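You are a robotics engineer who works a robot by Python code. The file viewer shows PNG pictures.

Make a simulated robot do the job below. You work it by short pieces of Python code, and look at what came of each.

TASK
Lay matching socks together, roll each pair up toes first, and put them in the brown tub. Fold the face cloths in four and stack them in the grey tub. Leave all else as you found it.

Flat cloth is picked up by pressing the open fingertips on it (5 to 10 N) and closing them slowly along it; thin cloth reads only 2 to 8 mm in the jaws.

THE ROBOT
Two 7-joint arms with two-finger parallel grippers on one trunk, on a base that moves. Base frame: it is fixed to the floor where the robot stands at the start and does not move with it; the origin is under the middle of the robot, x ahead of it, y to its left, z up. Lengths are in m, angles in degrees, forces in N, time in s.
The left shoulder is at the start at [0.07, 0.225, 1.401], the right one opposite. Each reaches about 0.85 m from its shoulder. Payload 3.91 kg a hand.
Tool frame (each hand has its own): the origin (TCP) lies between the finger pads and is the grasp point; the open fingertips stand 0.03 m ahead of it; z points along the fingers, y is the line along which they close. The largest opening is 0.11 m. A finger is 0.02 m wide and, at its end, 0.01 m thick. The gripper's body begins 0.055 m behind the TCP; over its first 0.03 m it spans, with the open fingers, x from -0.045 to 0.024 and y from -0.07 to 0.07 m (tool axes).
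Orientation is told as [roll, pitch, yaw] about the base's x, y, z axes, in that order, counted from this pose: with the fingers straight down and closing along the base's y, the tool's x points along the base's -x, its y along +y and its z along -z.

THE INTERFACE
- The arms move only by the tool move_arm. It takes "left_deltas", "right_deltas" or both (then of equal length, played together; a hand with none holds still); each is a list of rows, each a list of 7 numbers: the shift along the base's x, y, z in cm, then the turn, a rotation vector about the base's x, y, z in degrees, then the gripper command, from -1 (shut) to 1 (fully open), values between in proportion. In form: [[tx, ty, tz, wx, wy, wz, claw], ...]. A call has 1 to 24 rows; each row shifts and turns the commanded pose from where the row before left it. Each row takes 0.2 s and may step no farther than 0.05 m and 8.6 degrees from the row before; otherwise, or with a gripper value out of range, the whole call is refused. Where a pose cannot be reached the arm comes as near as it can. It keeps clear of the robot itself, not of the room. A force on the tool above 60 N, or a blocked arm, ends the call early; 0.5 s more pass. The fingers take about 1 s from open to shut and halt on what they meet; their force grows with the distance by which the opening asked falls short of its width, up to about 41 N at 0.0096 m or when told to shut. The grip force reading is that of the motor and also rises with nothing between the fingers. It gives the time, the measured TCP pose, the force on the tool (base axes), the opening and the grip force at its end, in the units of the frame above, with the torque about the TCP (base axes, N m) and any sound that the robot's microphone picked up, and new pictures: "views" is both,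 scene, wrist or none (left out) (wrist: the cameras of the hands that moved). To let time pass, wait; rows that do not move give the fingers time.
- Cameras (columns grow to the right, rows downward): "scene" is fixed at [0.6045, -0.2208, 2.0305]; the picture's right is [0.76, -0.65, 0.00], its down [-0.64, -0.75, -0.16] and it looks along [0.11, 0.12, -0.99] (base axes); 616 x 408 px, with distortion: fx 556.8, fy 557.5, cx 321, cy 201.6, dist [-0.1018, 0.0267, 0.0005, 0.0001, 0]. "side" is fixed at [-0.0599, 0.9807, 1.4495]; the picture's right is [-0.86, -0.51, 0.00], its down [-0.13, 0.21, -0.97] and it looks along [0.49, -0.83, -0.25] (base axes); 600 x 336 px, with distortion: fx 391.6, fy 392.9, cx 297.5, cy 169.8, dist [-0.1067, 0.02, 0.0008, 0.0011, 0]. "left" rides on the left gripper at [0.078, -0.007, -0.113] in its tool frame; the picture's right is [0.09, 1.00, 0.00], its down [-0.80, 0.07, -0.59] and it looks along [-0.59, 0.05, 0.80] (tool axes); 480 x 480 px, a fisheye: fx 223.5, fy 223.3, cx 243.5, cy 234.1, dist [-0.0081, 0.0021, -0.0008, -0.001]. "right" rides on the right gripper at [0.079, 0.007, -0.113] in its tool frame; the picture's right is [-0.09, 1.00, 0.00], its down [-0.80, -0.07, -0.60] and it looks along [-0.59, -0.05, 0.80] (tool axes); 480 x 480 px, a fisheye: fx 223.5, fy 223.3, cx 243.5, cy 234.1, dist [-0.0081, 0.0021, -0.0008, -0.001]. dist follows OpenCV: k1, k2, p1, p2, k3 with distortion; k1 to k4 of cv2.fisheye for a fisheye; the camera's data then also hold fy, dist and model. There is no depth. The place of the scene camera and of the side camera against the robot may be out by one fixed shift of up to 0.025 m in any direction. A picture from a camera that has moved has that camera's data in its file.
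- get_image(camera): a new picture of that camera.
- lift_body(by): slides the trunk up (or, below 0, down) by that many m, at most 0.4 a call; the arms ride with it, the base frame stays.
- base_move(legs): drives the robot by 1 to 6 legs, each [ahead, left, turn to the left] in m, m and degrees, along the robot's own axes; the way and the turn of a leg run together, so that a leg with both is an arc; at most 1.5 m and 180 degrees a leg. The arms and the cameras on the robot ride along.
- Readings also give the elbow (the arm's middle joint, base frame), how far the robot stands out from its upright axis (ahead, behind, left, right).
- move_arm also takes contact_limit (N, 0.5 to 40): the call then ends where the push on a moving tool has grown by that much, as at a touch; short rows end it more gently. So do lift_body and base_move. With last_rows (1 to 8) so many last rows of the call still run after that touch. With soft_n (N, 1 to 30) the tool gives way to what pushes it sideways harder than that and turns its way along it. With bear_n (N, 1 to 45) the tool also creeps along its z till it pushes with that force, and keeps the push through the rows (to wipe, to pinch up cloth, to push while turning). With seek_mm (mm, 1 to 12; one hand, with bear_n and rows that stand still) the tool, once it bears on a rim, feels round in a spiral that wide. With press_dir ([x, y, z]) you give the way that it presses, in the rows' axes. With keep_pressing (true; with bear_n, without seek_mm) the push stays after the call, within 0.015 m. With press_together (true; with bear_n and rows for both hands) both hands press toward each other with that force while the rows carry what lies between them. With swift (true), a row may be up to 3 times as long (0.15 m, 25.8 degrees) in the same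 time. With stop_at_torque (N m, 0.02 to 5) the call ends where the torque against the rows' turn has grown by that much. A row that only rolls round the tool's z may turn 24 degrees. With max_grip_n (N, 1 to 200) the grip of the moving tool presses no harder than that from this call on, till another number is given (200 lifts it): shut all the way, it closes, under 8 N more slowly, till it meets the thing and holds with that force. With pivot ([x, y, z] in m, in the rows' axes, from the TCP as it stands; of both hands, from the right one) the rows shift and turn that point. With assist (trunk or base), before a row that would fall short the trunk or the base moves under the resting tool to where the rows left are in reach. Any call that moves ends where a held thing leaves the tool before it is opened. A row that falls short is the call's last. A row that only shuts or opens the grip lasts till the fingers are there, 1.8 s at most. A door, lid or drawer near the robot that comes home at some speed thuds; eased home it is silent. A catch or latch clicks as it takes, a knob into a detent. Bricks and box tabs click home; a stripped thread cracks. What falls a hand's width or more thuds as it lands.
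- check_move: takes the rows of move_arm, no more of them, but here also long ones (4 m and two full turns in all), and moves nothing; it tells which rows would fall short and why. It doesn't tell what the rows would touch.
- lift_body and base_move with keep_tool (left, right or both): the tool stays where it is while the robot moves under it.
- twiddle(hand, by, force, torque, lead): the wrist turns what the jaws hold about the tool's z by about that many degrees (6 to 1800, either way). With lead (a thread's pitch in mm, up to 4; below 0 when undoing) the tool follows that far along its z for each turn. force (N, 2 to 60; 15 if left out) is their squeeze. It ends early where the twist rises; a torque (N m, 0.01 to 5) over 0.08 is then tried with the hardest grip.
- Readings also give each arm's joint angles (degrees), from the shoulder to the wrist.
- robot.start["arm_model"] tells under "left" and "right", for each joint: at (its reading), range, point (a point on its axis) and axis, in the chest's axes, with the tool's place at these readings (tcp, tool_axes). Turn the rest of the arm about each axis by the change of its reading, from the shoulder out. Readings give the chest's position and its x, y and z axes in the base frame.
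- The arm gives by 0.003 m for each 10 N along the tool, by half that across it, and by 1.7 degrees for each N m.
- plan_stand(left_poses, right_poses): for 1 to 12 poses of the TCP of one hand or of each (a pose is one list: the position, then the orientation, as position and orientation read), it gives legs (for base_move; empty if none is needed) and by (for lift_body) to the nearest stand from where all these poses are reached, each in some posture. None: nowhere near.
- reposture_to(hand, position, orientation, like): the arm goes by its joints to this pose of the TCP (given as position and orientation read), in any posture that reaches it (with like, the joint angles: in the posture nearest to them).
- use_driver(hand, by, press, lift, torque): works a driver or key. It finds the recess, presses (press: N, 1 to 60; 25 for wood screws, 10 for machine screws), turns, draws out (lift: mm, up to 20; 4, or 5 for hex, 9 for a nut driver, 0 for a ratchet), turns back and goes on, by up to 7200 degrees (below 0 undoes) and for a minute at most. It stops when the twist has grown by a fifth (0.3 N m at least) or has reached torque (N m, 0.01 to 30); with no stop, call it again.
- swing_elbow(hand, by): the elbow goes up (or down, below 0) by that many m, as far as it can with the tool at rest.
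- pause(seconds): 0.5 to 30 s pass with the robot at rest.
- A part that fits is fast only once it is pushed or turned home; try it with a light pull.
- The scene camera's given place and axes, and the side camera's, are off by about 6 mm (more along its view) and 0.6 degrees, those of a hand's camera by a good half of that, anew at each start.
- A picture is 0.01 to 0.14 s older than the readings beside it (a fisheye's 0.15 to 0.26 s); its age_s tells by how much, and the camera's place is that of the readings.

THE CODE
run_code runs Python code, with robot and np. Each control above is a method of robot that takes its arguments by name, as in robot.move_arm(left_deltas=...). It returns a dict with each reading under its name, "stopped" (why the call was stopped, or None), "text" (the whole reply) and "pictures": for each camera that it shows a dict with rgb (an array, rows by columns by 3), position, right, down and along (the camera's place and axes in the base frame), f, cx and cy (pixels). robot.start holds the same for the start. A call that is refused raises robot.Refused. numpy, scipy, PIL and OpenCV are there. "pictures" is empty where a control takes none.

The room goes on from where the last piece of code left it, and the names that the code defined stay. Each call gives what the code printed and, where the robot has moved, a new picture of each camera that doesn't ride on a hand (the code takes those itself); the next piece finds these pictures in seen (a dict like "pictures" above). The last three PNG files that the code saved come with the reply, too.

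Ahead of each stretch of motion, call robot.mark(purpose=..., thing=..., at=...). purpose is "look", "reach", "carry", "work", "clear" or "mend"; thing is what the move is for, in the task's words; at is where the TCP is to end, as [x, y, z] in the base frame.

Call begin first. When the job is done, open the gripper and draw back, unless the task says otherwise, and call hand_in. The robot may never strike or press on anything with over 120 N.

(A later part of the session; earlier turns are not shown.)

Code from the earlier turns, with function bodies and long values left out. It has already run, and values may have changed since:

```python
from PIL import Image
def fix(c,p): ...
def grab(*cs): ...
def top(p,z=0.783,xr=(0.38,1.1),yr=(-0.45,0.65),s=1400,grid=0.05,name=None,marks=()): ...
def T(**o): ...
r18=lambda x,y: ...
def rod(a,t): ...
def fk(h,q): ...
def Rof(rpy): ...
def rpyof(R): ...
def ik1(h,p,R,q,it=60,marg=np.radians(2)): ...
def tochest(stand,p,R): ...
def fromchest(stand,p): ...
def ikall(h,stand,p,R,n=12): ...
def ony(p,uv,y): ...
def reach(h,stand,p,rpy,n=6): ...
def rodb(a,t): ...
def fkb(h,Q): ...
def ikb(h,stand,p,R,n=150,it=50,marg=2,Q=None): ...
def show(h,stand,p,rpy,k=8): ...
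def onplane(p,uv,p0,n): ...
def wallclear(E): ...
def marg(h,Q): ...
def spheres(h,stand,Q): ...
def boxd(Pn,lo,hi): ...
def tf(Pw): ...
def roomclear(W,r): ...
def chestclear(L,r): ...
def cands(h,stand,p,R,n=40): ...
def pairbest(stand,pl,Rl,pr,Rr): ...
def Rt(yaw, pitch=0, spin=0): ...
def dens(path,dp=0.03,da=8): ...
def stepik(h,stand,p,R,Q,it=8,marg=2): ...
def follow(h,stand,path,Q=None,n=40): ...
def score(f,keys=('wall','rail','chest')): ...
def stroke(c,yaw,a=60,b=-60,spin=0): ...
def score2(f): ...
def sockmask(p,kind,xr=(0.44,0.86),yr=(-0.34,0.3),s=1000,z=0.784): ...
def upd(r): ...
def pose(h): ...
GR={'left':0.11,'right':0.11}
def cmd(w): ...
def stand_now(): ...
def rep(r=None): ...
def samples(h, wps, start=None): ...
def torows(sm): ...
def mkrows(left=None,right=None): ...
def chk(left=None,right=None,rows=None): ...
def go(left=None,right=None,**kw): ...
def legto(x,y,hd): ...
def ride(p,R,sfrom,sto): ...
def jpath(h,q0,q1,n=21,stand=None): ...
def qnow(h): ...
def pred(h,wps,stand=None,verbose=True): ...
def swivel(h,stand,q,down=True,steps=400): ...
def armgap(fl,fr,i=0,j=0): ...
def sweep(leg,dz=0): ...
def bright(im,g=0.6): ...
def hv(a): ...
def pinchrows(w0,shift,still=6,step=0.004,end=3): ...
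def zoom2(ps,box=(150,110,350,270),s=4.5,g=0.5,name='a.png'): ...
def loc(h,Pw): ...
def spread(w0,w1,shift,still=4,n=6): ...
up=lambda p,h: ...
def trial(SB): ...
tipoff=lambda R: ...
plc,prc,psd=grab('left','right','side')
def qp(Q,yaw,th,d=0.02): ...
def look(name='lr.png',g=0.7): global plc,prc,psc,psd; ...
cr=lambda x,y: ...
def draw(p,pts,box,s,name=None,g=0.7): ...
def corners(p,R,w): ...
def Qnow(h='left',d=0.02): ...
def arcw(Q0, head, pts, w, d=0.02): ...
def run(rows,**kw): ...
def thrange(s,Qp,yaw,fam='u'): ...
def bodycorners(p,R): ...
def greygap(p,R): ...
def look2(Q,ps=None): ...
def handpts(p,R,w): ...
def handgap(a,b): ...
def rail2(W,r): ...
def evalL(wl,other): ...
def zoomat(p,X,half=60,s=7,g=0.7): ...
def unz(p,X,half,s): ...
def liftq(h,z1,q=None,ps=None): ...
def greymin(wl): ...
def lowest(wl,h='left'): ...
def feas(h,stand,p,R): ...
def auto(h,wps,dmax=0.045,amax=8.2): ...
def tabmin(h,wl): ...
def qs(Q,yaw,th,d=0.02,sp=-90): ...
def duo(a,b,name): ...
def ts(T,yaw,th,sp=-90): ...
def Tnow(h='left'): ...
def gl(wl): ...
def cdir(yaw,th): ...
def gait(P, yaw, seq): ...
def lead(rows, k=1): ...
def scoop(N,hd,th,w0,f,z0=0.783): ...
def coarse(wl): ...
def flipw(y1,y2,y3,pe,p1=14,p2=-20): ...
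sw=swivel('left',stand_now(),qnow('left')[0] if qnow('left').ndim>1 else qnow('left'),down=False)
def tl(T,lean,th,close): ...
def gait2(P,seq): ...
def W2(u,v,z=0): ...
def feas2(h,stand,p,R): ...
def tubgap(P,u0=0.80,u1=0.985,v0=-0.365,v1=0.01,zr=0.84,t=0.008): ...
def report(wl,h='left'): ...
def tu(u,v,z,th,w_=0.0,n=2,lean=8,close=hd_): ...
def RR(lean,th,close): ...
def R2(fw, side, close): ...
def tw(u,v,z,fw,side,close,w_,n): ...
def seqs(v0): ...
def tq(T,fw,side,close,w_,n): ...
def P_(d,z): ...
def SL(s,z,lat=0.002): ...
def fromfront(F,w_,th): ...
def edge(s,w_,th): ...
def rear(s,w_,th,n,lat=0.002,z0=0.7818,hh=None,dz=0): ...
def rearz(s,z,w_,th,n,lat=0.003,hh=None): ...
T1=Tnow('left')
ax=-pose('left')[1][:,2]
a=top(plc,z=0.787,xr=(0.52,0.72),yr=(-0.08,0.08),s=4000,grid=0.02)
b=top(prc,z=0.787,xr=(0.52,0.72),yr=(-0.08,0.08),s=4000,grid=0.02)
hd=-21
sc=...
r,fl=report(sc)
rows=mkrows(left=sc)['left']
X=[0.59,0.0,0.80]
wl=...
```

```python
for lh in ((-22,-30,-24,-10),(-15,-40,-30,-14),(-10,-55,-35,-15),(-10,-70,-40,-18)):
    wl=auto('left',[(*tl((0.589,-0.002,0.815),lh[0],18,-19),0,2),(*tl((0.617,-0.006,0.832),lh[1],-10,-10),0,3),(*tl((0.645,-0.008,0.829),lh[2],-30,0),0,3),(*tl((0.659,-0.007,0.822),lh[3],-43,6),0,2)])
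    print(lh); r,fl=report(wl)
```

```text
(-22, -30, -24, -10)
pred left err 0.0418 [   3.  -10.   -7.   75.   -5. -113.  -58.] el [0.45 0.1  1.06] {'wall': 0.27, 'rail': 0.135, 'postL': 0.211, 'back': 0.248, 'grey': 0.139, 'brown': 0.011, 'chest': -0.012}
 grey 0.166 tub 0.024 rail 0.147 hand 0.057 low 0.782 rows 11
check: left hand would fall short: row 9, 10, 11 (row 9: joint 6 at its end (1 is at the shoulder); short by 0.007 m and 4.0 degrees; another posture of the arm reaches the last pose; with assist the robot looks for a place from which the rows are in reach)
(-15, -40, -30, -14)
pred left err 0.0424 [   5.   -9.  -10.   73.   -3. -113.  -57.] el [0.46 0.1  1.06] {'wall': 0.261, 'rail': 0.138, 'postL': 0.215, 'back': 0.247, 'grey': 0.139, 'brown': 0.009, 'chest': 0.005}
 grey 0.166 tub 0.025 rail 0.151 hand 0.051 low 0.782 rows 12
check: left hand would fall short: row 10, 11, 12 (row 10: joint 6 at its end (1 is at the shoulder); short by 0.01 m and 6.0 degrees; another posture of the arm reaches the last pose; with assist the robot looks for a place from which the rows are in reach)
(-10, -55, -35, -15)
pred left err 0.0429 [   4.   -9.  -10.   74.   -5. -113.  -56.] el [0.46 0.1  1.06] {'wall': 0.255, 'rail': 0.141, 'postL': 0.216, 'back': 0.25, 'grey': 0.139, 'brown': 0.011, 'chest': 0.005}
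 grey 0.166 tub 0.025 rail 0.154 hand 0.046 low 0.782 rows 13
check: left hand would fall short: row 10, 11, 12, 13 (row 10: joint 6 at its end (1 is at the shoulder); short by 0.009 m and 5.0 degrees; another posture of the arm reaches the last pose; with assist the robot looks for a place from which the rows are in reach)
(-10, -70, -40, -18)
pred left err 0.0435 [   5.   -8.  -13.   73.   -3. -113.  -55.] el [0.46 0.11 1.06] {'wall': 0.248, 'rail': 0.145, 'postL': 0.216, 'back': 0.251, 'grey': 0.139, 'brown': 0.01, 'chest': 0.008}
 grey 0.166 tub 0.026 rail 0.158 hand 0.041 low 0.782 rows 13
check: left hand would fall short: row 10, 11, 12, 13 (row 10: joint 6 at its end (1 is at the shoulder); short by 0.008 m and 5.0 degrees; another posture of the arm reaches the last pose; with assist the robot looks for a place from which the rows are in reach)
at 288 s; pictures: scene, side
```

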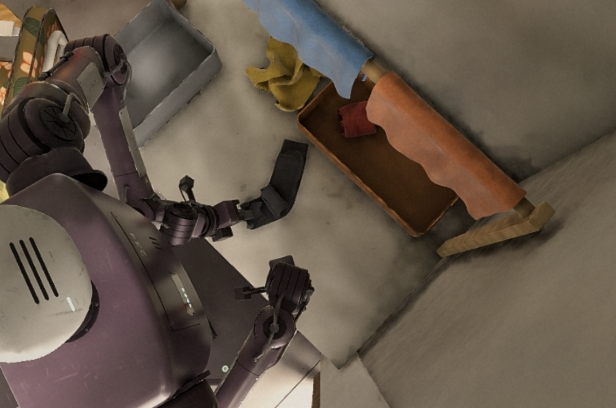

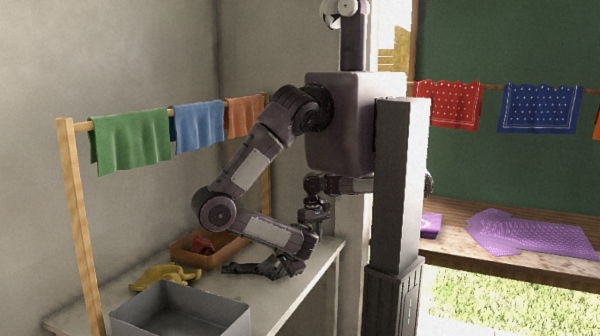

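```python
w1=auto('left',[(*tl((0.589,-0.002,0.815),-22,18,-19),0,2),(*tl((0.606,-0.005,0.828),-22,4,-14),0,2)])
r,fl=report(w1); assert 'every row' in r['text']
robot.mark(purpose="work", thing="black socks, second turn", at=[0.679,-0.008,0.844])
go(left=w1)
```

```text
pred left err 0.0000 [-18.  14. -21. 113. -63. -84.  -6.] el [0.37 0.24 1.07] {'wall': 0.313, 'rail': 0.158, 'postL': 0.211, 'back': 0.401, 'grey': 0.139, 'brown': 0.153, 'chest': 0.082}
 grey 0.166 tub 0.151 rail 0.168 hand 0.069 low 0.782 rows 4
check: every row is in reach
  text: ["left joints allow a turn about the tool's z of: [190.0, -300.0]", 'stops so far: 1, the hardest at 101 N']
  left [0.6046, -0.0048, 0.8573] [3.9, -0.5, -103.9] F [-0.4, -2.0, 0.2] w 0.0031 g 41.1 q [-19.1, 14.4, -20.5, 114.1, -61.4, -84.1, -7.9] el [0.362, 0.234, 1.068]
  right [0.5462, -0.1826, 0.8699] [-0.2, 4.0, -24.8] F [0.5, 0.1, 0.0] w 0.0299 g 0.1 q [-27.3, 9.8, -25.3, 118.8, -15.9, -93.2, 57.4] el [0.221, -0.311, 1.078]
  t 290.7 stand (0.3175, -0.0522, -10.1, 1.3503)
at 291 s; pictures: scene, side
```

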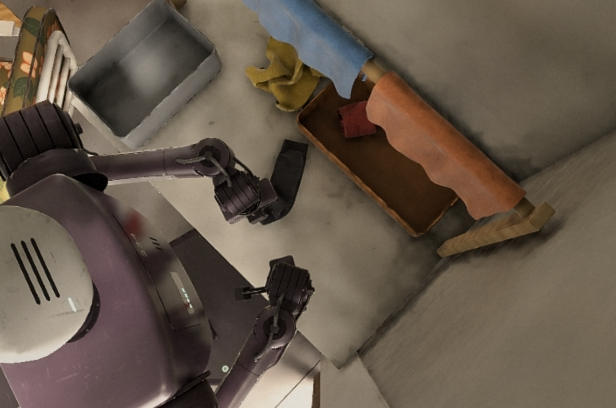

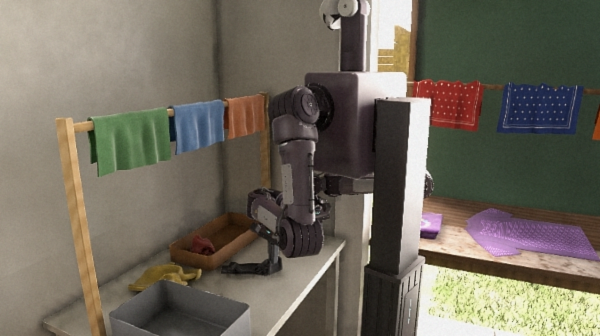

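```python
sw=swivel('left',stand_now(),qnow('left'),down=False)
print(np.round(sw[::8],2))
sw2=swivel('left',stand_now(),qnow('left'),down=True)
print(np.round(sw2[::4],2))
```

```text
Traceback (most recent call last):
  File "code197", line 1, in <module>
    sw=swivel('left',stand_now(),qnow('left'),down=False)
  File "code19", line 3, in swivel
    q=q.copy(); p,R,_,_=fk(h,q); lim=MD[h]['lim']; out=[]; prev=None
                        ~~^^^^^
  File "code7", line 15, in fk
    Ri=rod(m['ax'][i],q[i]-m['q0'][i]); t=t+R@(m['pt'][i]-Ri@m['pt'][i]); R=R@Ri
  File "code7", line 6, in rod
    Kx=np.array([[0,-a[2],a[1]],[a[2],0,-a[0]],[-a[1],a[0],0]]); return np.eye(3)+np.sin(t)*Kx+(1-np.cos(t))*Kx@Kx
                                                                                  ~~~~~~~~~^~~
ValueError: operands could not be broadcast together with shapes (7,) (3,3)
at 291 s; pictures: none, as the robot has not moved
```

```python
q_=np.array(qnow('left')).reshape(-1)
np.set_printoptions(suppress=True,linewidth=200)
sw=swivel('left',stand_now(),q_,down=False)
print(np.round(sw[::8],2))
sw2=swivel('left',stand_now(),q_,down=True)
print(np.round(sw2[::4],2))
```

```text
[[ -19.1    14.4   -20.5   114.1   -61.4   -84.1    -7.9     0.36    0.24    1.07]
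 [ -20.98   15.08  -21.3   115.3   -51.3   -84.15  -16.89    0.35    0.24    1.07]
 [ -22.51   15.81  -22.57  116.3   -40.99  -84.14  -25.68    0.35    0.25    1.07]
 [ -23.69   16.52  -24.23  117.08  -30.53  -84.12  -34.32    0.34    0.25    1.08]
 [ -24.47   17.17  -26.21  117.64  -19.98  -84.1   -42.83    0.34    0.25    1.08]
 [ -24.85   17.69  -28.46  117.96   -9.37  -84.08  -51.26    0.34    0.26    1.08]
 [ -24.83   18.04  -30.89  118.05    1.25  -84.07  -59.64    0.34    0.26    1.08]
 [ -24.43   18.17  -33.42  117.91   11.85  -84.08  -68.01    0.34    0.26    1.08]
 [ -23.69   18.03  -35.97  117.53   22.4   -84.1   -76.41    0.34    0.26    1.08]
 [ -22.66   17.61  -38.44  116.92   32.86  -84.13  -84.89    0.35    0.25    1.08]
 [ -21.42   16.88  -40.72  116.09   43.21  -84.15  -93.49    0.35    0.25    1.07]
 [ -20.02   15.82  -42.7   115.05   53.41  -84.14 -102.26    0.35    0.24    1.07]
 [ -18.57   14.42  -44.26  113.82   63.42  -84.08 -111.26    0.36    0.23    1.07]
 [ -17.2    12.62  -45.23  112.44   73.13  -83.86 -120.56    0.36    0.22    1.06]
 [ -16.15   10.24  -45.28  110.96   82.32  -83.26 -130.31    0.37    0.21    1.06]]
[[-19.1   14.4  -20.5  114.1  -61.4  -84.1   -7.9    0.36   0.24   1.07]
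 [-18.05  14.11 -20.29 113.44 -66.35 -84.04  -3.31   0.37   0.24   1.07]
 [-16.91  13.88 -20.26 112.74 -71.22 -83.93   1.35   0.37   0.23   1.06]
 [-15.68  13.75 -20.41 112.02 -75.96 -83.75   6.11   0.38   0.23   1.06]
 [-14.34  13.77 -20.82 111.28 -80.54 -83.44  10.98   0.38   0.23   1.06]]
at 291 s; pictures: none, as the robot has not moved
```

```python
def okrows(wl,h='left'):
    rows=mkrows(**{h:wl}); r=robot.check_move(**{h+'_deltas':rows[h][:24]}); return 'every row' in r['text'], r['text']
for lh in (5,15,25,35,45):
    best=None
    for th in (-25,-30,-35,-40,-45,-50):
        wl=auto('left',[(*tl((0.63,-0.007,0.832),lh,th*0.45,-4),0,2),(*tl((0.659,-0.007,0.822),lh,th,8),0,3)])
        f=pred('left',wl,verbose=False)
        if f['err'][0]<0.002: best=(th,np.degrees(f['Q'][-1][0]).round(),f['W'][-1,0,2].round(2),round(float(f['rc']['chest'][0]),3))
    print(lh,best)
```

```text
5 (-25, array([  -4.,  -18.,    7.,   90.,  -34., -113.,  -41.]), array([0.41, 0.07, 1.06]), -0.034)
15 (-30, array([  -4.,  -16.,    4.,   90.,  -11., -113.,  -63.]), array([0.41, 0.08, 1.06]), -0.036)
25 (-30, array([  -4.,  -21.,   13.,   91.,  -20., -112.,  -61.]), array([0.41, 0.06, 1.07]), -0.036)
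35 (-35, array([  -4.,  -21.,   13.,   91.,   -1., -112.,  -81.]), array([0.41, 0.06, 1.07]), -0.037)
45 (-40, array([  -3.,  -21.,   14.,   90.,   20., -113., -103.]), array([0.41, 0.06, 1.07]), -0.038)
at 291 s; pictures: none, as the robot has not moved
```

```python
for lh in (-22,-50,-80):
  for th in (10,15,20,25):
    wl=auto('left',[(*tl((0.604,-0.005,0.827),lh,th,-14),0,2)])
    f=pred('left',wl,verbose=False); q=f['Q'][-1][0]
    res=[]
    for dn in (False,True):
        sw=swivel('left',stand_now(),q,down=dn); res.append((round(sw[:,9].max(),3),len(sw),round(sw[:,9].min(),3)))
    print(lh,th,np.degrees(q).round(),f['W'][-1,0,2].round(3),res)
```

```text
-22 10 [-11.  33. -39. 118. -47. -74.   1.] [0.421 0.313 1.093] [(np.float64(1.321), 113, np.float64(1.093)), (np.float64(1.119), 126, np.float64(1.08))]
-22 15 [ -0.  44. -58. 120. -28. -70.   1.] [0.47  0.35  1.124] [(np.float64(1.31), 99, np.float64(1.124)), (np.float64(1.138), 113, np.float64(1.093))]
-22 20 [ 12.  50. -79. 122.  -5. -67.  -5.] [0.513 0.364 1.149] [(np.float64(1.294), 88, np.float64(1.149)), (np.float64(1.158), 108, np.float64(1.103))]
-22 25 [ 24.  51. -99. 121.  19. -65. -15.] [0.543 0.36  1.161] [(np.float64(1.275), 82, np.float64(1.161)), (np.float64(1.172), 109, np.float64(1.111))]
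-50 10 [-17.  28. -28. 117. -53. -71.  -4.] [0.389 0.298 1.087] [(np.float64(1.32), 116, np.float64(1.087)), (np.float64(1.116), 118, np.float64(1.086))]
-50 15 [-14.  39. -38. 120. -37. -62.  -6.] [0.415 0.343 1.114] [(np.float64(1.304), 103, np.float64(1.114)), (np.float64(1.135), 99, np.float64(1.101))]
-50 20 [-13.  47. -45. 122. -22. -56. -11.] [0.429 0.369 1.137] [(np.float64(1.286), 93, np.float64(1.137)), (np.float64(1.149), 84, np.float64(1.112))]
-50 25 [-13.  51. -51. 122.  -9. -49. -17.] [0.434 0.384 1.153] [(np.float64(1.268), 85, np.float64(1.153)), (np.float64(1.155), 78, np.float64(1.123))]
-80 10 [-23.  11. -12. 114. -67. -75. -12.] [0.342 0.228 1.071] [(np.float64(1.1), 125, np.float64(1.071)), (np.float64(1.321), 131, np.float64(1.07))]
-80 15 [-24.  18. -13. 116. -63. -65. -11.] [0.347 0.26  1.079] [(np.float64(1.311), 123, np.float64(1.079)), (np.float64(1.117), 104, np.float64(1.078))]
-80 20 [-25.  23. -14. 117. -59. -56. -12.] [0.349 0.288 1.09 ] [(np.float64(1.301), 119, np.float64(1.09)), (np.float64(1.122), 63, np.float64(1.084))]
-80 25 [-27.  27. -13. 117. -54. -48. -14.] [0.347 0.307 1.101] [(np.float64(1.292), 117, np.float64(1.101)), (np.float64(1.108), 48, np.float64(1.087))]
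at 291 s; pictures: none, as the robot has not moved
```

```python
wl=auto('left',[(*tl((0.606,-0.005,0.828),-22,11,-14),0,1)])
r=chk(left=wl); assert 'every row' in r['text']
go(left=wl)
r=upd(robot.swing_elbow(hand='left',by=0.125)); rep(r)
wl=auto('left',[(*tl((0.622,-0.006,0.832),-22,-10,-9),0,3),(*tl((0.645,-0.008,0.829),-12,-30,0),0,3),(*tl((0.659,-0.007,0.822),-2,-43,6),0,2)])
r,fl=report(wl)
```

```text
check: every row is in reach
  text: ["left joints allow a turn about the tool's z of: [260.0, -240.0]", 'stops so far: 1, the hardest at 101 N']
  left [0.5999, -0.0038, 0.8578] [10.9, -1.6, -104.0] F [0.2, -1.1, 1.6] w 0.0031 g 41.2 q [-9.9, 35.9, -41.6, 118.7, -42.4, -72.8, 0.0] el [0.428, 0.321, 1.102]
  right [0.5459, -0.1826, 0.87] [-0.2, 4.0, -24.8] F [-0.3, 0.3, 0.3] w 0.0299 g 0.0 q [-27.3, 10.0, -25.3, 118.6, -15.9, -93.0, 57.5] el [0.221, -0.311, 1.08]
  t 295.7 stand (0.3176, -0.0522, -10.1, 1.3518)
  text: ['stops so far: 1, the hardest at 101 N']
  left [0.6006, -0.0038, 0.8569] [10.8, -1.5, -104.0] F [-0.8, -0.8, 2.5] w 0.0031 g 40.3 q [60.8, 36.4, -114.9, 117.6, -53.3, -49.6, 67.0] el [0.668, 0.276, 1.222]
  right [0.5465, -0.1829, 0.8698] [-0.2, 4.0, -24.8] F [-0.4, 0.5, 0.1] w 0.0299 g 0.1 q [-27.4, 10.1, -25.4, 118.7, -15.9, -92.9, 57.6] el [0.221, -0.312, 1.08]
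  t 298.0 stand (0.3175, -0.0522, -10.1, 1.3519)
pred left err 0.0000 [  64.   10. -112.   52.  -82.   29.   55.] el [0.69 0.15 1.22] {'wall': 0.265, 'rail': 0.011, 'postL': 0.194, 'back': 0.196, 'grey': 0.215, 'brown': 0.009, 'chest': 0.113}
 grey 0.211 tub 0.023 rail 0.022 hand 0.063 low 0.813 rows 8
check: every row is in reach
at 298 s; pictures: scene, side
```

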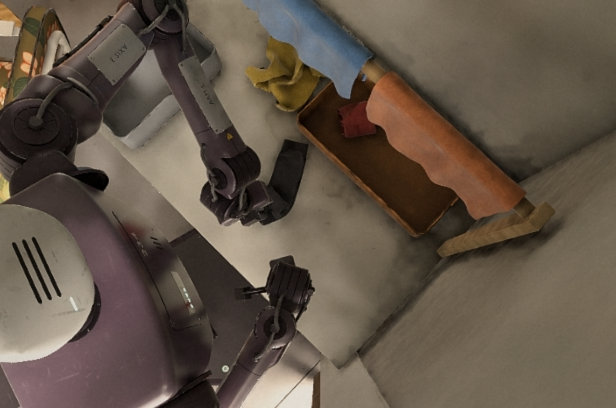

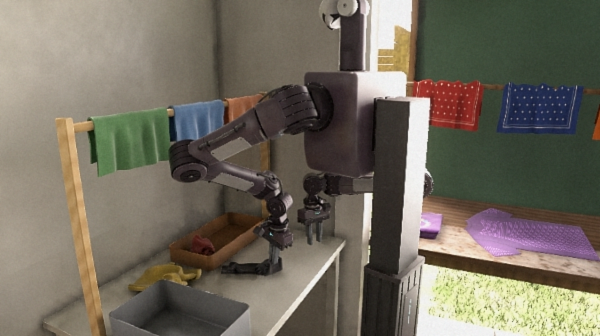

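```python
robot.mark(purpose="work", thing="black socks, second turn", at=[0.679,-0.008,0.844])
go(left=wl)
look()
X=[0.645,-0.008,0.81]
Image.fromarray(np.hstack([zoomat(prc,X,half=45,s=10,g=0.5),zoomat(psd,X,half=30,s=15,g=0.45)])).save('z.png'); print(Tnow('left'))
```

```text
text: ["left joints allow a turn about the tool's z of: [250.0, -110.0]", 'stops so far: 1, the hardest at 101 N']
  left [0.6789, -0.0068, 0.8439] [-42.7, 5.4, -86.1] F [-1.2, -0.1, 0.1] w 0.0031 g 41.2 q [69.3, 11.6, -120.9, 58.6, -74.2, 35.6, 60.8] el [0.704, 0.148, 1.236]
  right [0.5463, -0.1827, 0.87] [-0.2, 4.0, -24.8] F [0.0, 0.6, 0.0] w 0.0299 g 0.1 q [-27.5, 10.1, -25.5, 119.0, -15.9, -93.0, 57.6] el [0.22, -0.312, 1.079]
  t 300.8 stand (0.3176, -0.0523, -10.1, 1.3508)
[ 0.6585 -0.0061  0.822 ]
at 301 s; pictures: scene, side, lr.png, z.png
```

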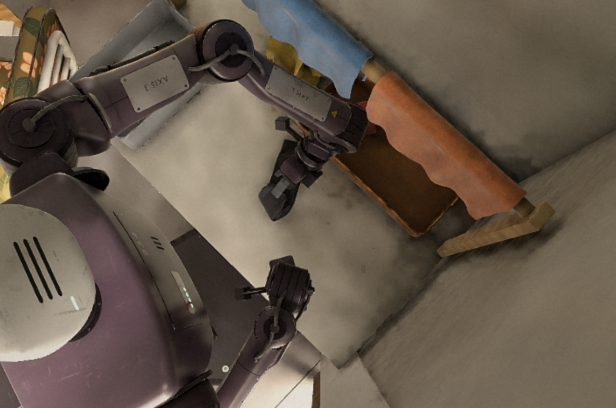

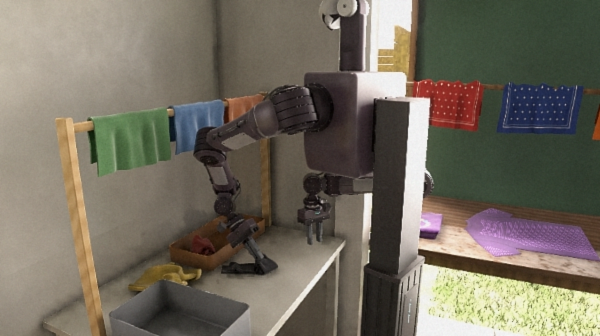

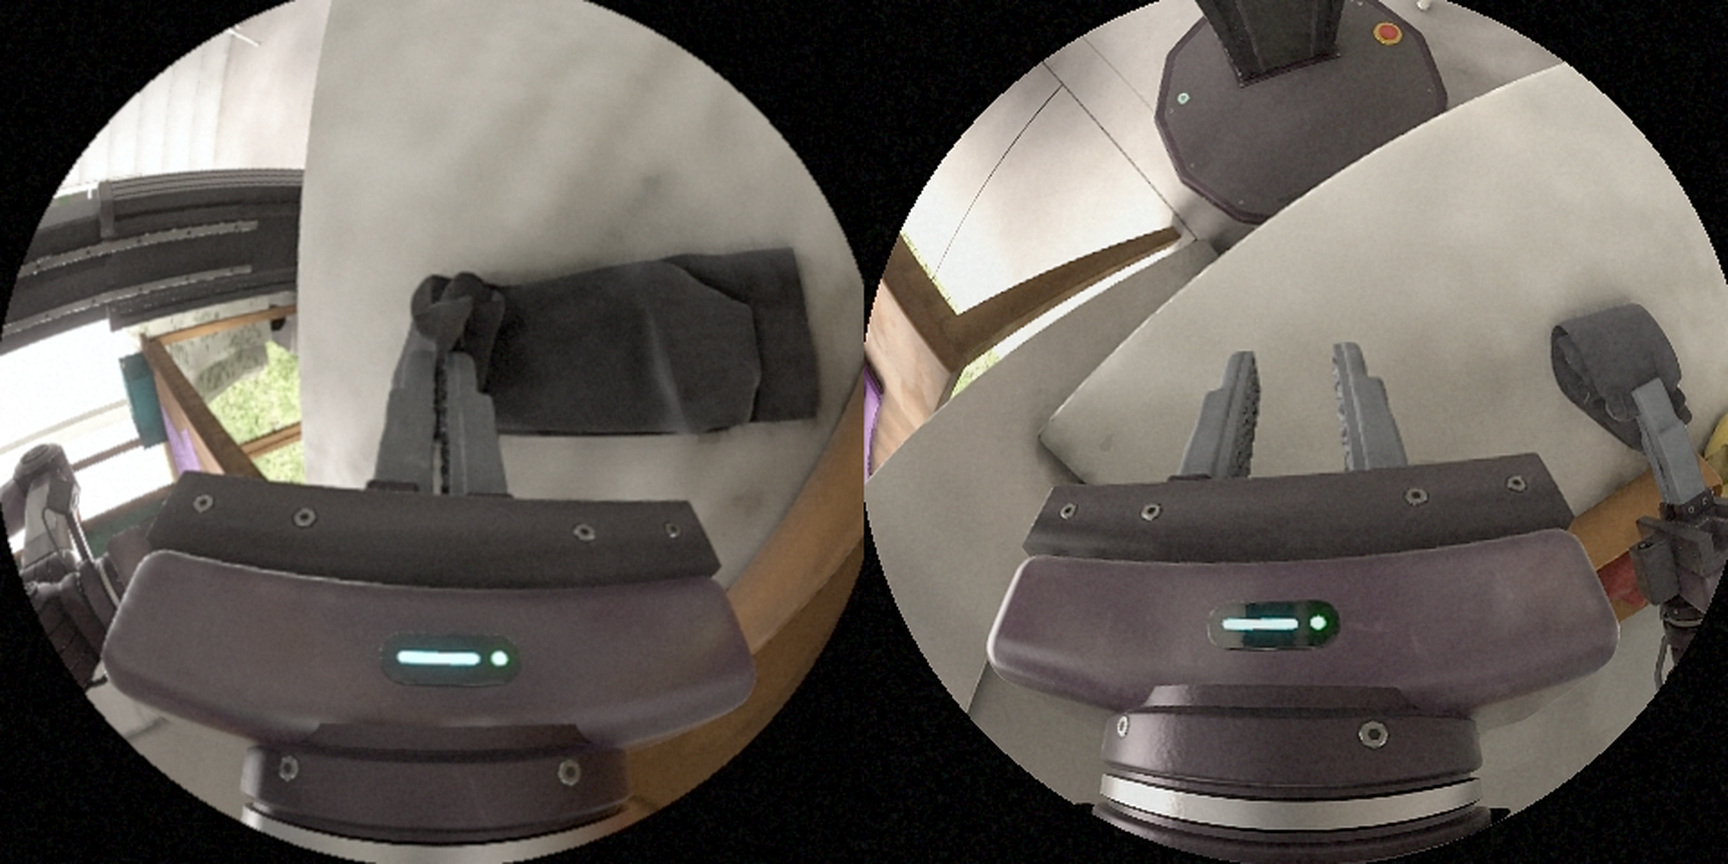

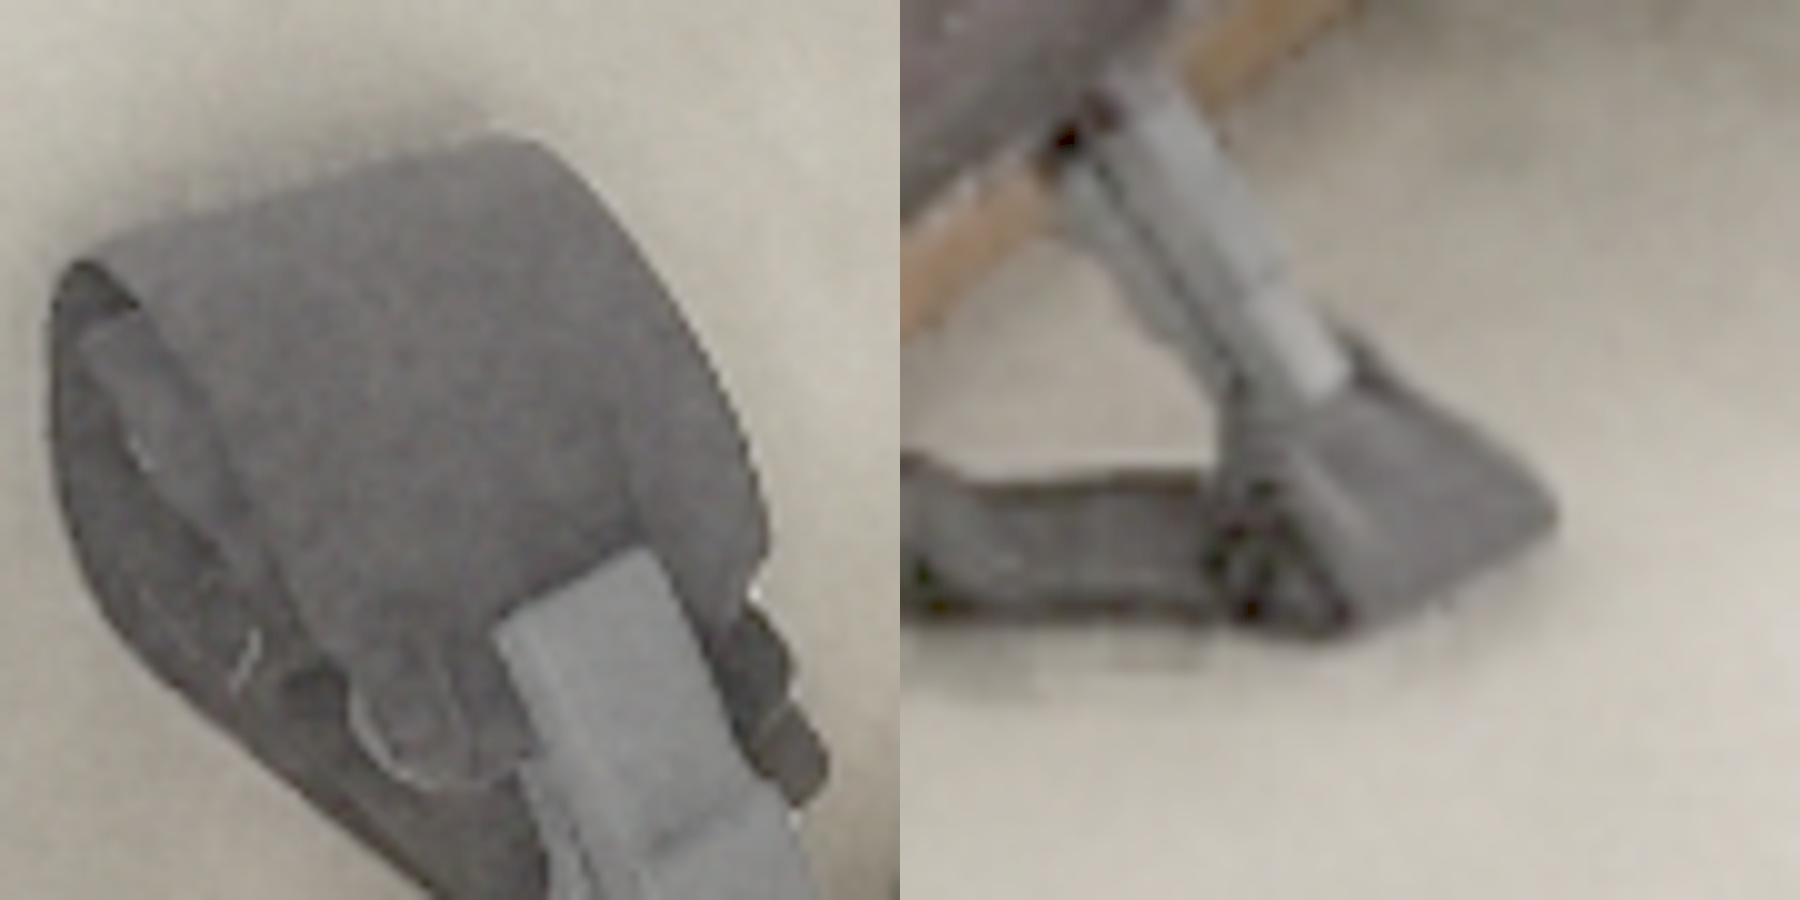

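```python
P=np.array([0.665,-0.003,0.818])
g=[(*tl((0.667,-0.003,0.817),0,-41,8),0,2)]+gait2(P,[(0,8,-34,0.016,1),(-4,8,-20,0.032,2),(-8,8,-8,0.046,2)])
g=auto('left',g+[(*tl((0.672,-0.002,0.842),-12,4,6),0.055,2),(*tl((0.645,-0.006,0.845),-12,14,2),0.055,2)])
r,fl=report(g); assert 'every row' in r['text']
robot.mark(purpose="clear", thing="black socks", at=[0.638,-0.004,0.874])
rows=mkrows(left=g)['left']
run({'left':lead(rows)})
look()
X=[0.65,-0.005,0.80]
Image.fromarray(np.hstack([zoomat(prc,X,half=45,s=10,g=0.55),zoomat(plc,X,half=75,s=6,g=0.5)])).save('z.png'); print(Tnow('left'))
a=top(plc,z=0.79,xr=(0.58,0.82),yr=(-0.07,0.10),s=4000,grid=0.02); b=top(prc,z=0.787,xr=(0.58,0.82),yr=(-0.07,0.10),s=4000,grid=0.02)
Image.fromarray(np.hstack([bright(a,0.55),bright(b,0.55)])).save('t.png')
```

```text
pred left err 0.0000 [  74.   30. -123.  117.  -54.  -44.   92.] el [0.7  0.25 1.27] {'wall': 0.266, 'rail': -0.003, 'postL': 0.208, 'back': 0.202, 'grey': 0.222, 'brown': 0.003, 'chest': 0.117}
 grey 0.222 tub 0.017 rail 0.009 hand 0.062 low 0.801 rows 11
check: every row is in reach
  text: ["left joints allow a turn about the tool's z of: [280.0, -290.0]", 'stops so far: 1, the hardest at 101 N']
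  left [0.6384, -0.005, 0.8748] [13.6, -3.3, -88.5] F [0.0, -1.3, 0.9] w 0.0547 g 0.0 q [73.4, 30.8, -123.1, 117.5, -54.1, -44.9, 91.7] el [0.699, 0.246, 1.266]
  right [0.5463, -0.1825, 0.87] [-0.2, 4.0, -24.8] F [-0.2, 0.3, 0.2] w 0.0299 g 0.0 q [-27.4, 10.1, -25.4, 118.7, -15.9, -92.9, 57.6] el [0.221, -0.312, 1.08]
  t 304.2 stand (0.3175, -0.0522, -10.1, 1.3518)
[ 0.6455 -0.0065  0.8457]
at 304 s; pictures: scene, side, lr.png, z.png, t.png
```

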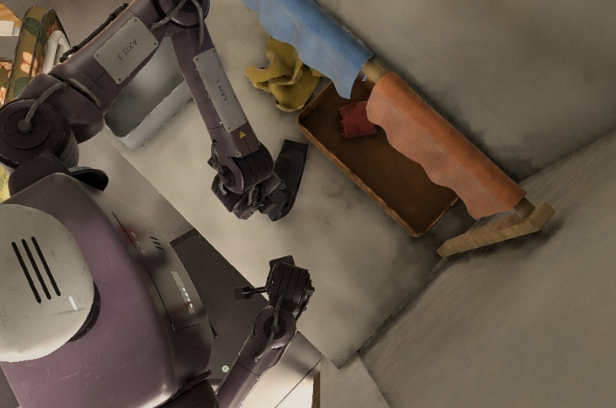

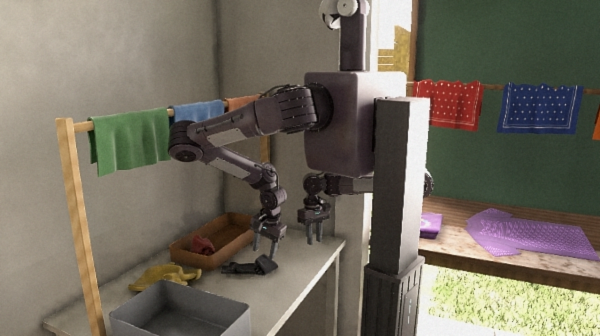

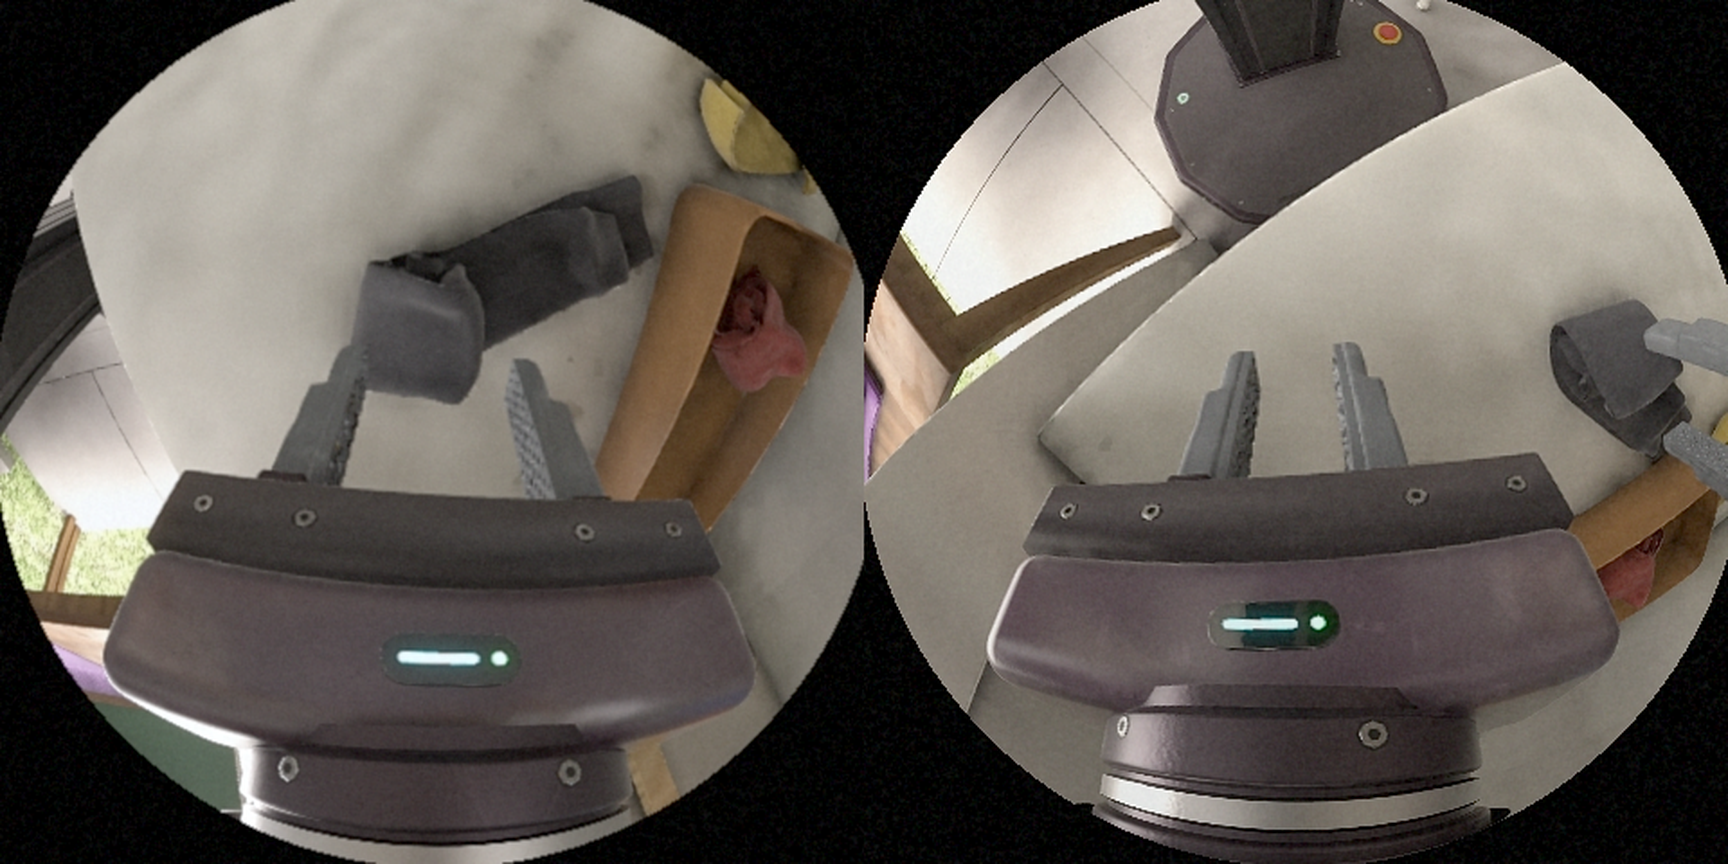

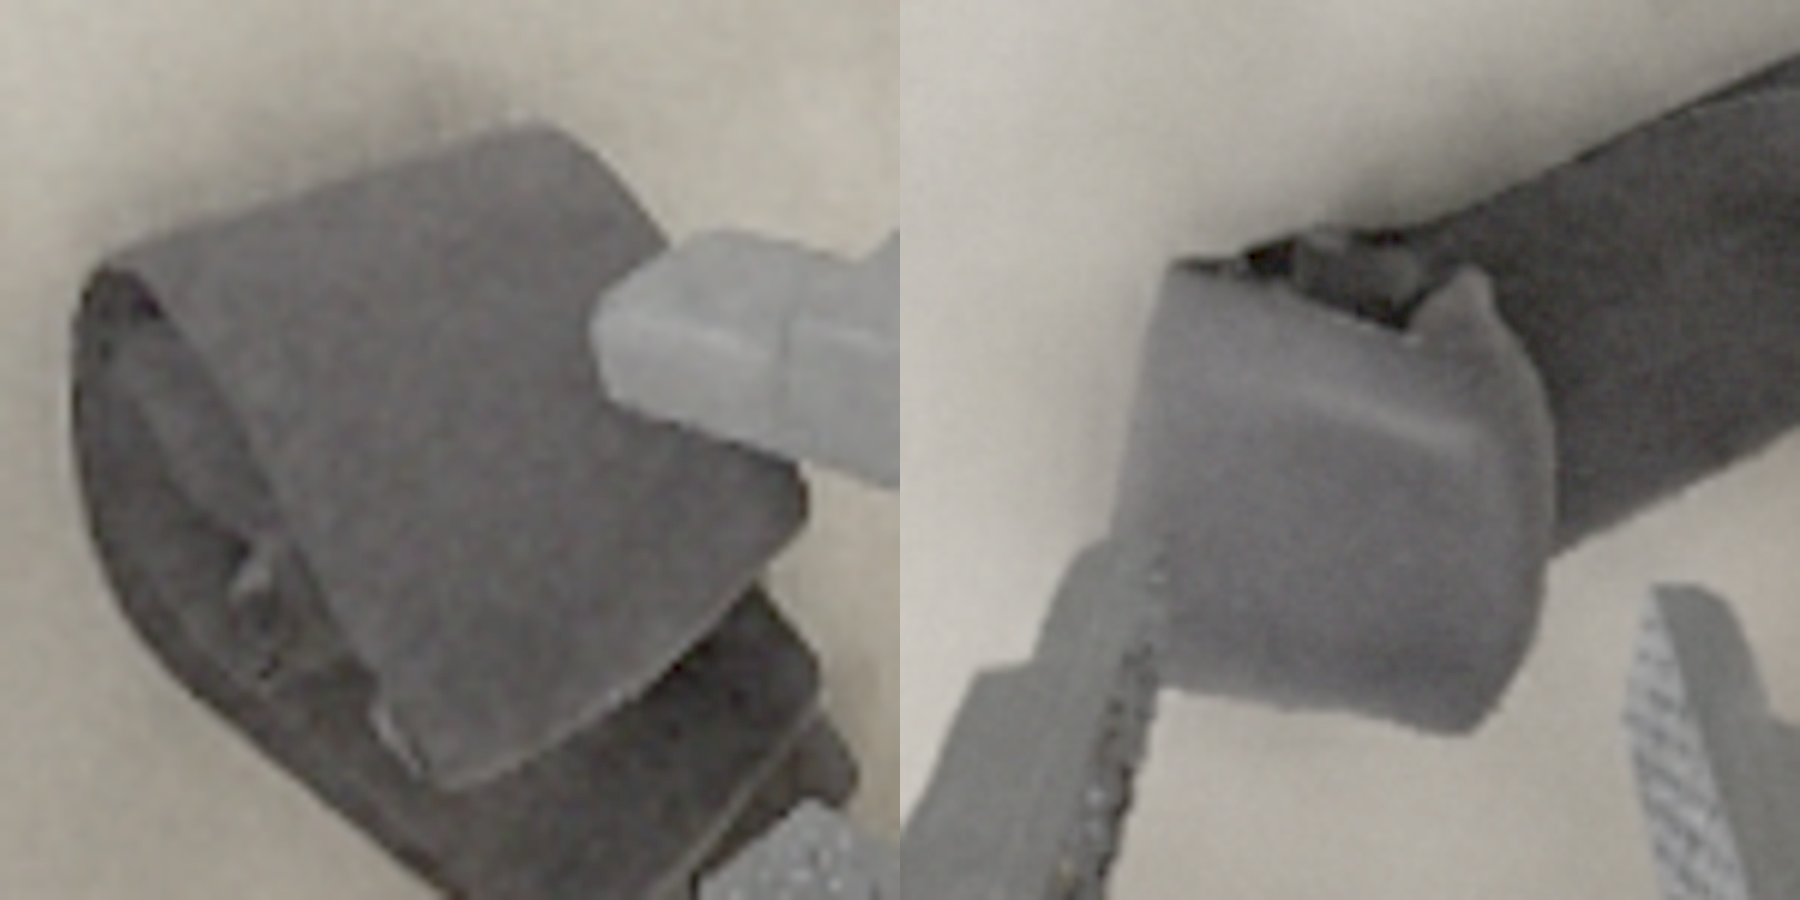

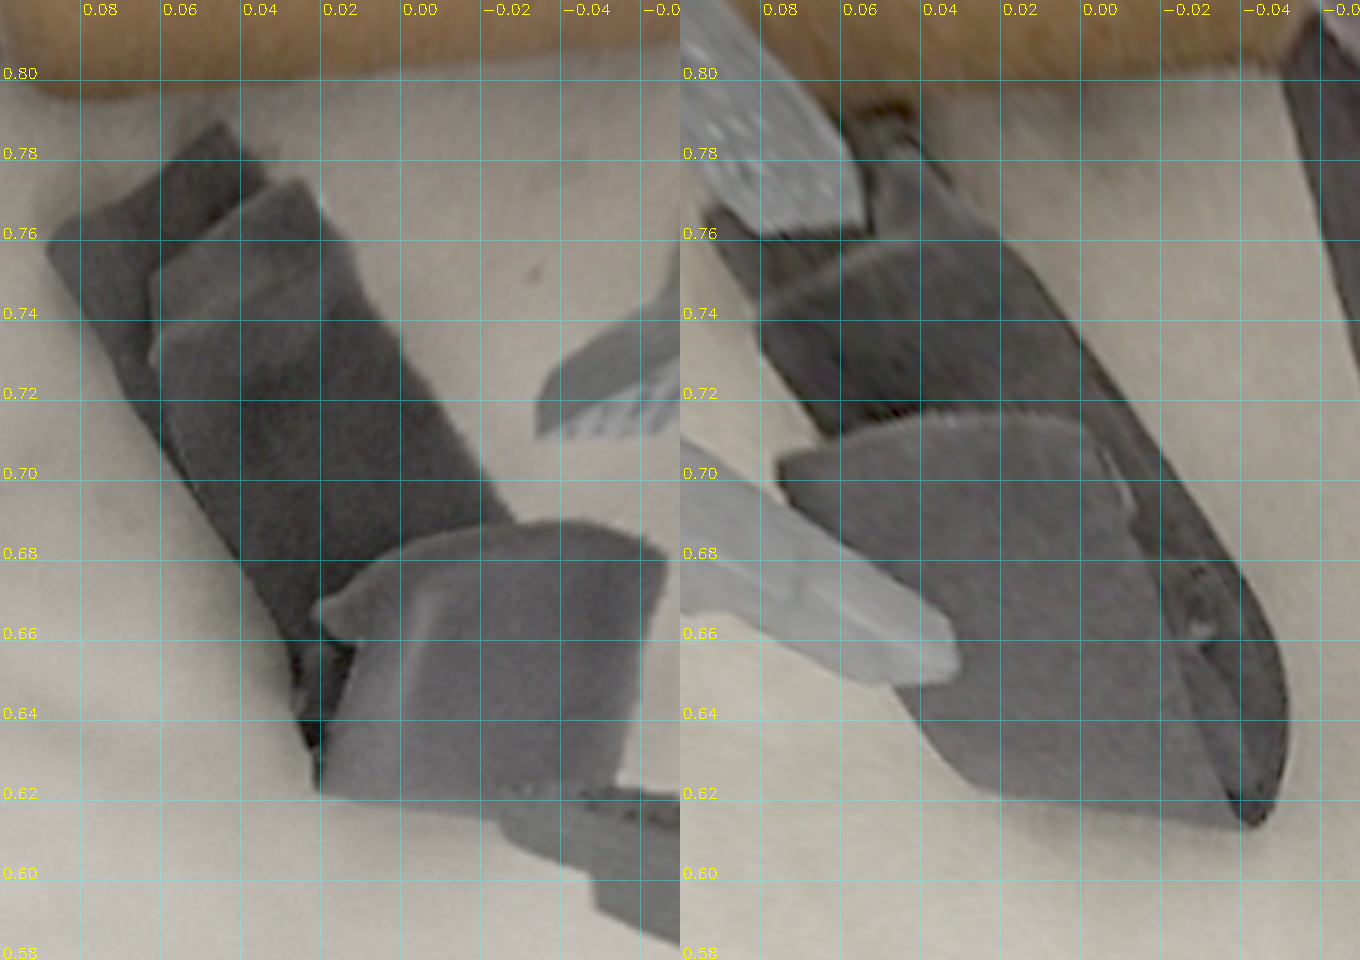

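```python
B=np.array([0.617,-0.010,0]); hd=-4; h=hv(hd); l=hv(hd+90)
def rear2(s,w_,th,n,lat=0.0,lh=None,dz=0,z0=0.7822):
    lh=hd if lh is None else lh
    P=SL(s,z0+0.01*np.sin(np.radians(th))+dz,lat); return (*tl(P+w_/2*cdir(hd,th),lh,th,hd),w_,n)
sc=auto('left',[rear2(-0.014,0.054,28,2,lh=-10,dz=0.022),rear2(-0.008,0.054,36,2,lh=-8),rear2(0.022,0.052,40,3,lh=-6),rear2(0.024,0.0,40,3,lh=-6,dz=0.003),(None,None,0.0,1)])
fp=[(*tl((0.600,-0.018,0.806),-16,20,0),0,3),(*tl((0.598,-0.018,0.830),-20,4,6),0,3),(*tl((0.622,-0.011,0.846),-10,-14,16),0,3),(*tl((0.655,0.006,0.836),12,-32,28),0,3),(*tl((0.672,0.017,0.814),28,-46,33),0,3)]
f=pred('left',sc); f=pred('left',sc+fp)
```

```text
pred left err 0.0000 [  62.   13. -139.  105.  -39.  -79.   91.] el [0.69 0.17 1.2 ] {'wall': 0.319, 'rail': 0.011, 'postL': 0.213, 'back': 0.286, 'grey': 0.198, 'brown': 0.146, 'chest': 0.096}
pred left err 0.0000 [  62.   30. -108.   64.  -66.   36.   74.] el [0.68 0.25 1.22] {'wall': 0.296, 'rail': -0.002, 'postL': 0.209, 'back': 0.183, 'grey': 0.163, 'brown': -0.01, 'chest': 0.096}
at 304 s; pictures: none, as the robot has not moved
```

```python
r,fl=report(sc)
ok=okrows(sc[:4]+coarse(fp)); print(ok)
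sm=samples('left',sc+fp); print([round(tubgap(handpts(*s)),3) for s in sm]); print([round(handgap((*pose('right'),GR['right']),s),3) for s in sm])
```

```text
pred left err 0.0000 [  62.   13. -139.  105.  -39.  -79.   91.] el [0.69 0.17 1.2 ] {'wall': 0.319, 'rail': 0.011, 'postL': 0.213, 'back': 0.286, 'grey': 0.198, 'brown': 0.146, 'chest': 0.096}
 grey 0.2 tub 0.116 rail 0.019 hand 0.061 low 0.781 rows 11
check: every row is in reach
(True, 'every row is in reach')
[np.float64(0.121), np.float64(0.131), np.float64(0.142), np.float64(0.141), np.float64(0.141), np.float64(0.133), np.float64(0.124), np.float64(0.116), np.float64(0.128), np.float64(0.141), np.float64(0.153), np.float64(0.153), np.float64(0.166), np.float64(0.175), np.float64(0.177), np.float64(0.172), np.float64(0.167), np.float64(0.163), np.float64(0.146), np.float64(0.129), np.float64(0.112), np.float64(0.088), np.float64(0.065), np.float64(0.042), np.float64(0.028), np.float64(0.011), np.float64(0.001)]
[0.061, 0.065, 0.065, 0.066, 0.066, 0.064, 0.064, 0.064, 0.064, 0.064, 0.064, 0.064, 0.062, 0.062, 0.06, 0.055, 0.05, 0.046, 0.04, 0.037, 0.044, 0.06, 0.077, 0.096, 0.113, 0.13, 0.149]
at 304 s; pictures: scene, side
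```

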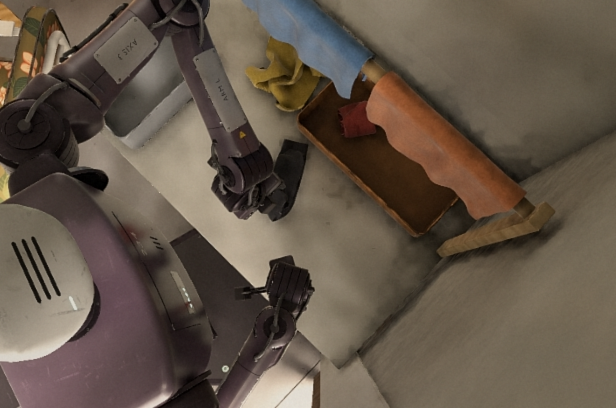

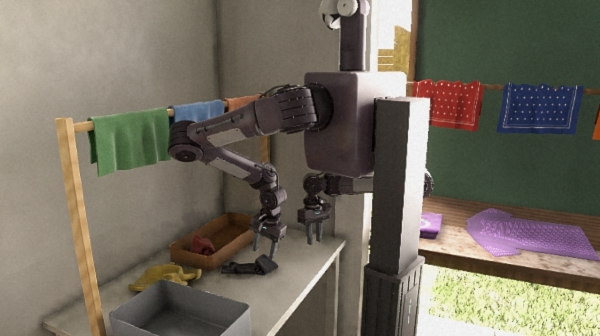

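```python
robot.mark(purpose="reach", thing="black sock roll, third turn", at=[0.622,-0.01,0.815])
rows=mkrows(left=sc)['left']
run({'left':lead(rows)})
look()
X=[0.65,-0.005,0.80]
Image.fromarray(np.hstack([zoomat(prc,X,half=45,s=10,g=0.55),zoomat(plc,X,half=75,s=6,g=0.5)])).save('z.png'); print(Tnow('left'))
```

```text
text: ["left joints allow a turn about the tool's z of: [300.0, -270.0]", 'stops so far: 1, the hardest at 101 N']
  left [0.6215, -0.0102, 0.8159] [40.3, -1.0, -94.6] F [1.0, -1.3, 6.5] w 0.0071 g 35.3 q [62.3, 14.3, -139.3, 106.0, -37.9, -80.1, 89.6] el [0.687, 0.169, 1.201]
  right [0.5462, -0.1829, 0.8698] [-0.2, 4.0, -24.8] F [-0.3, 0.2, 0.6] w 0.0299 g 0.1 q [-27.4, 10.0, -25.4, 118.8, -15.9, -93.1, 57.5] el [0.221, -0.311, 1.079]
  t 306.8 stand (0.3176, -0.0522, -10.1, 1.3508)
[ 0.6408 -0.0122  0.793 ]
at 307 s; pictures: scene, side, lr.png, z.png
```

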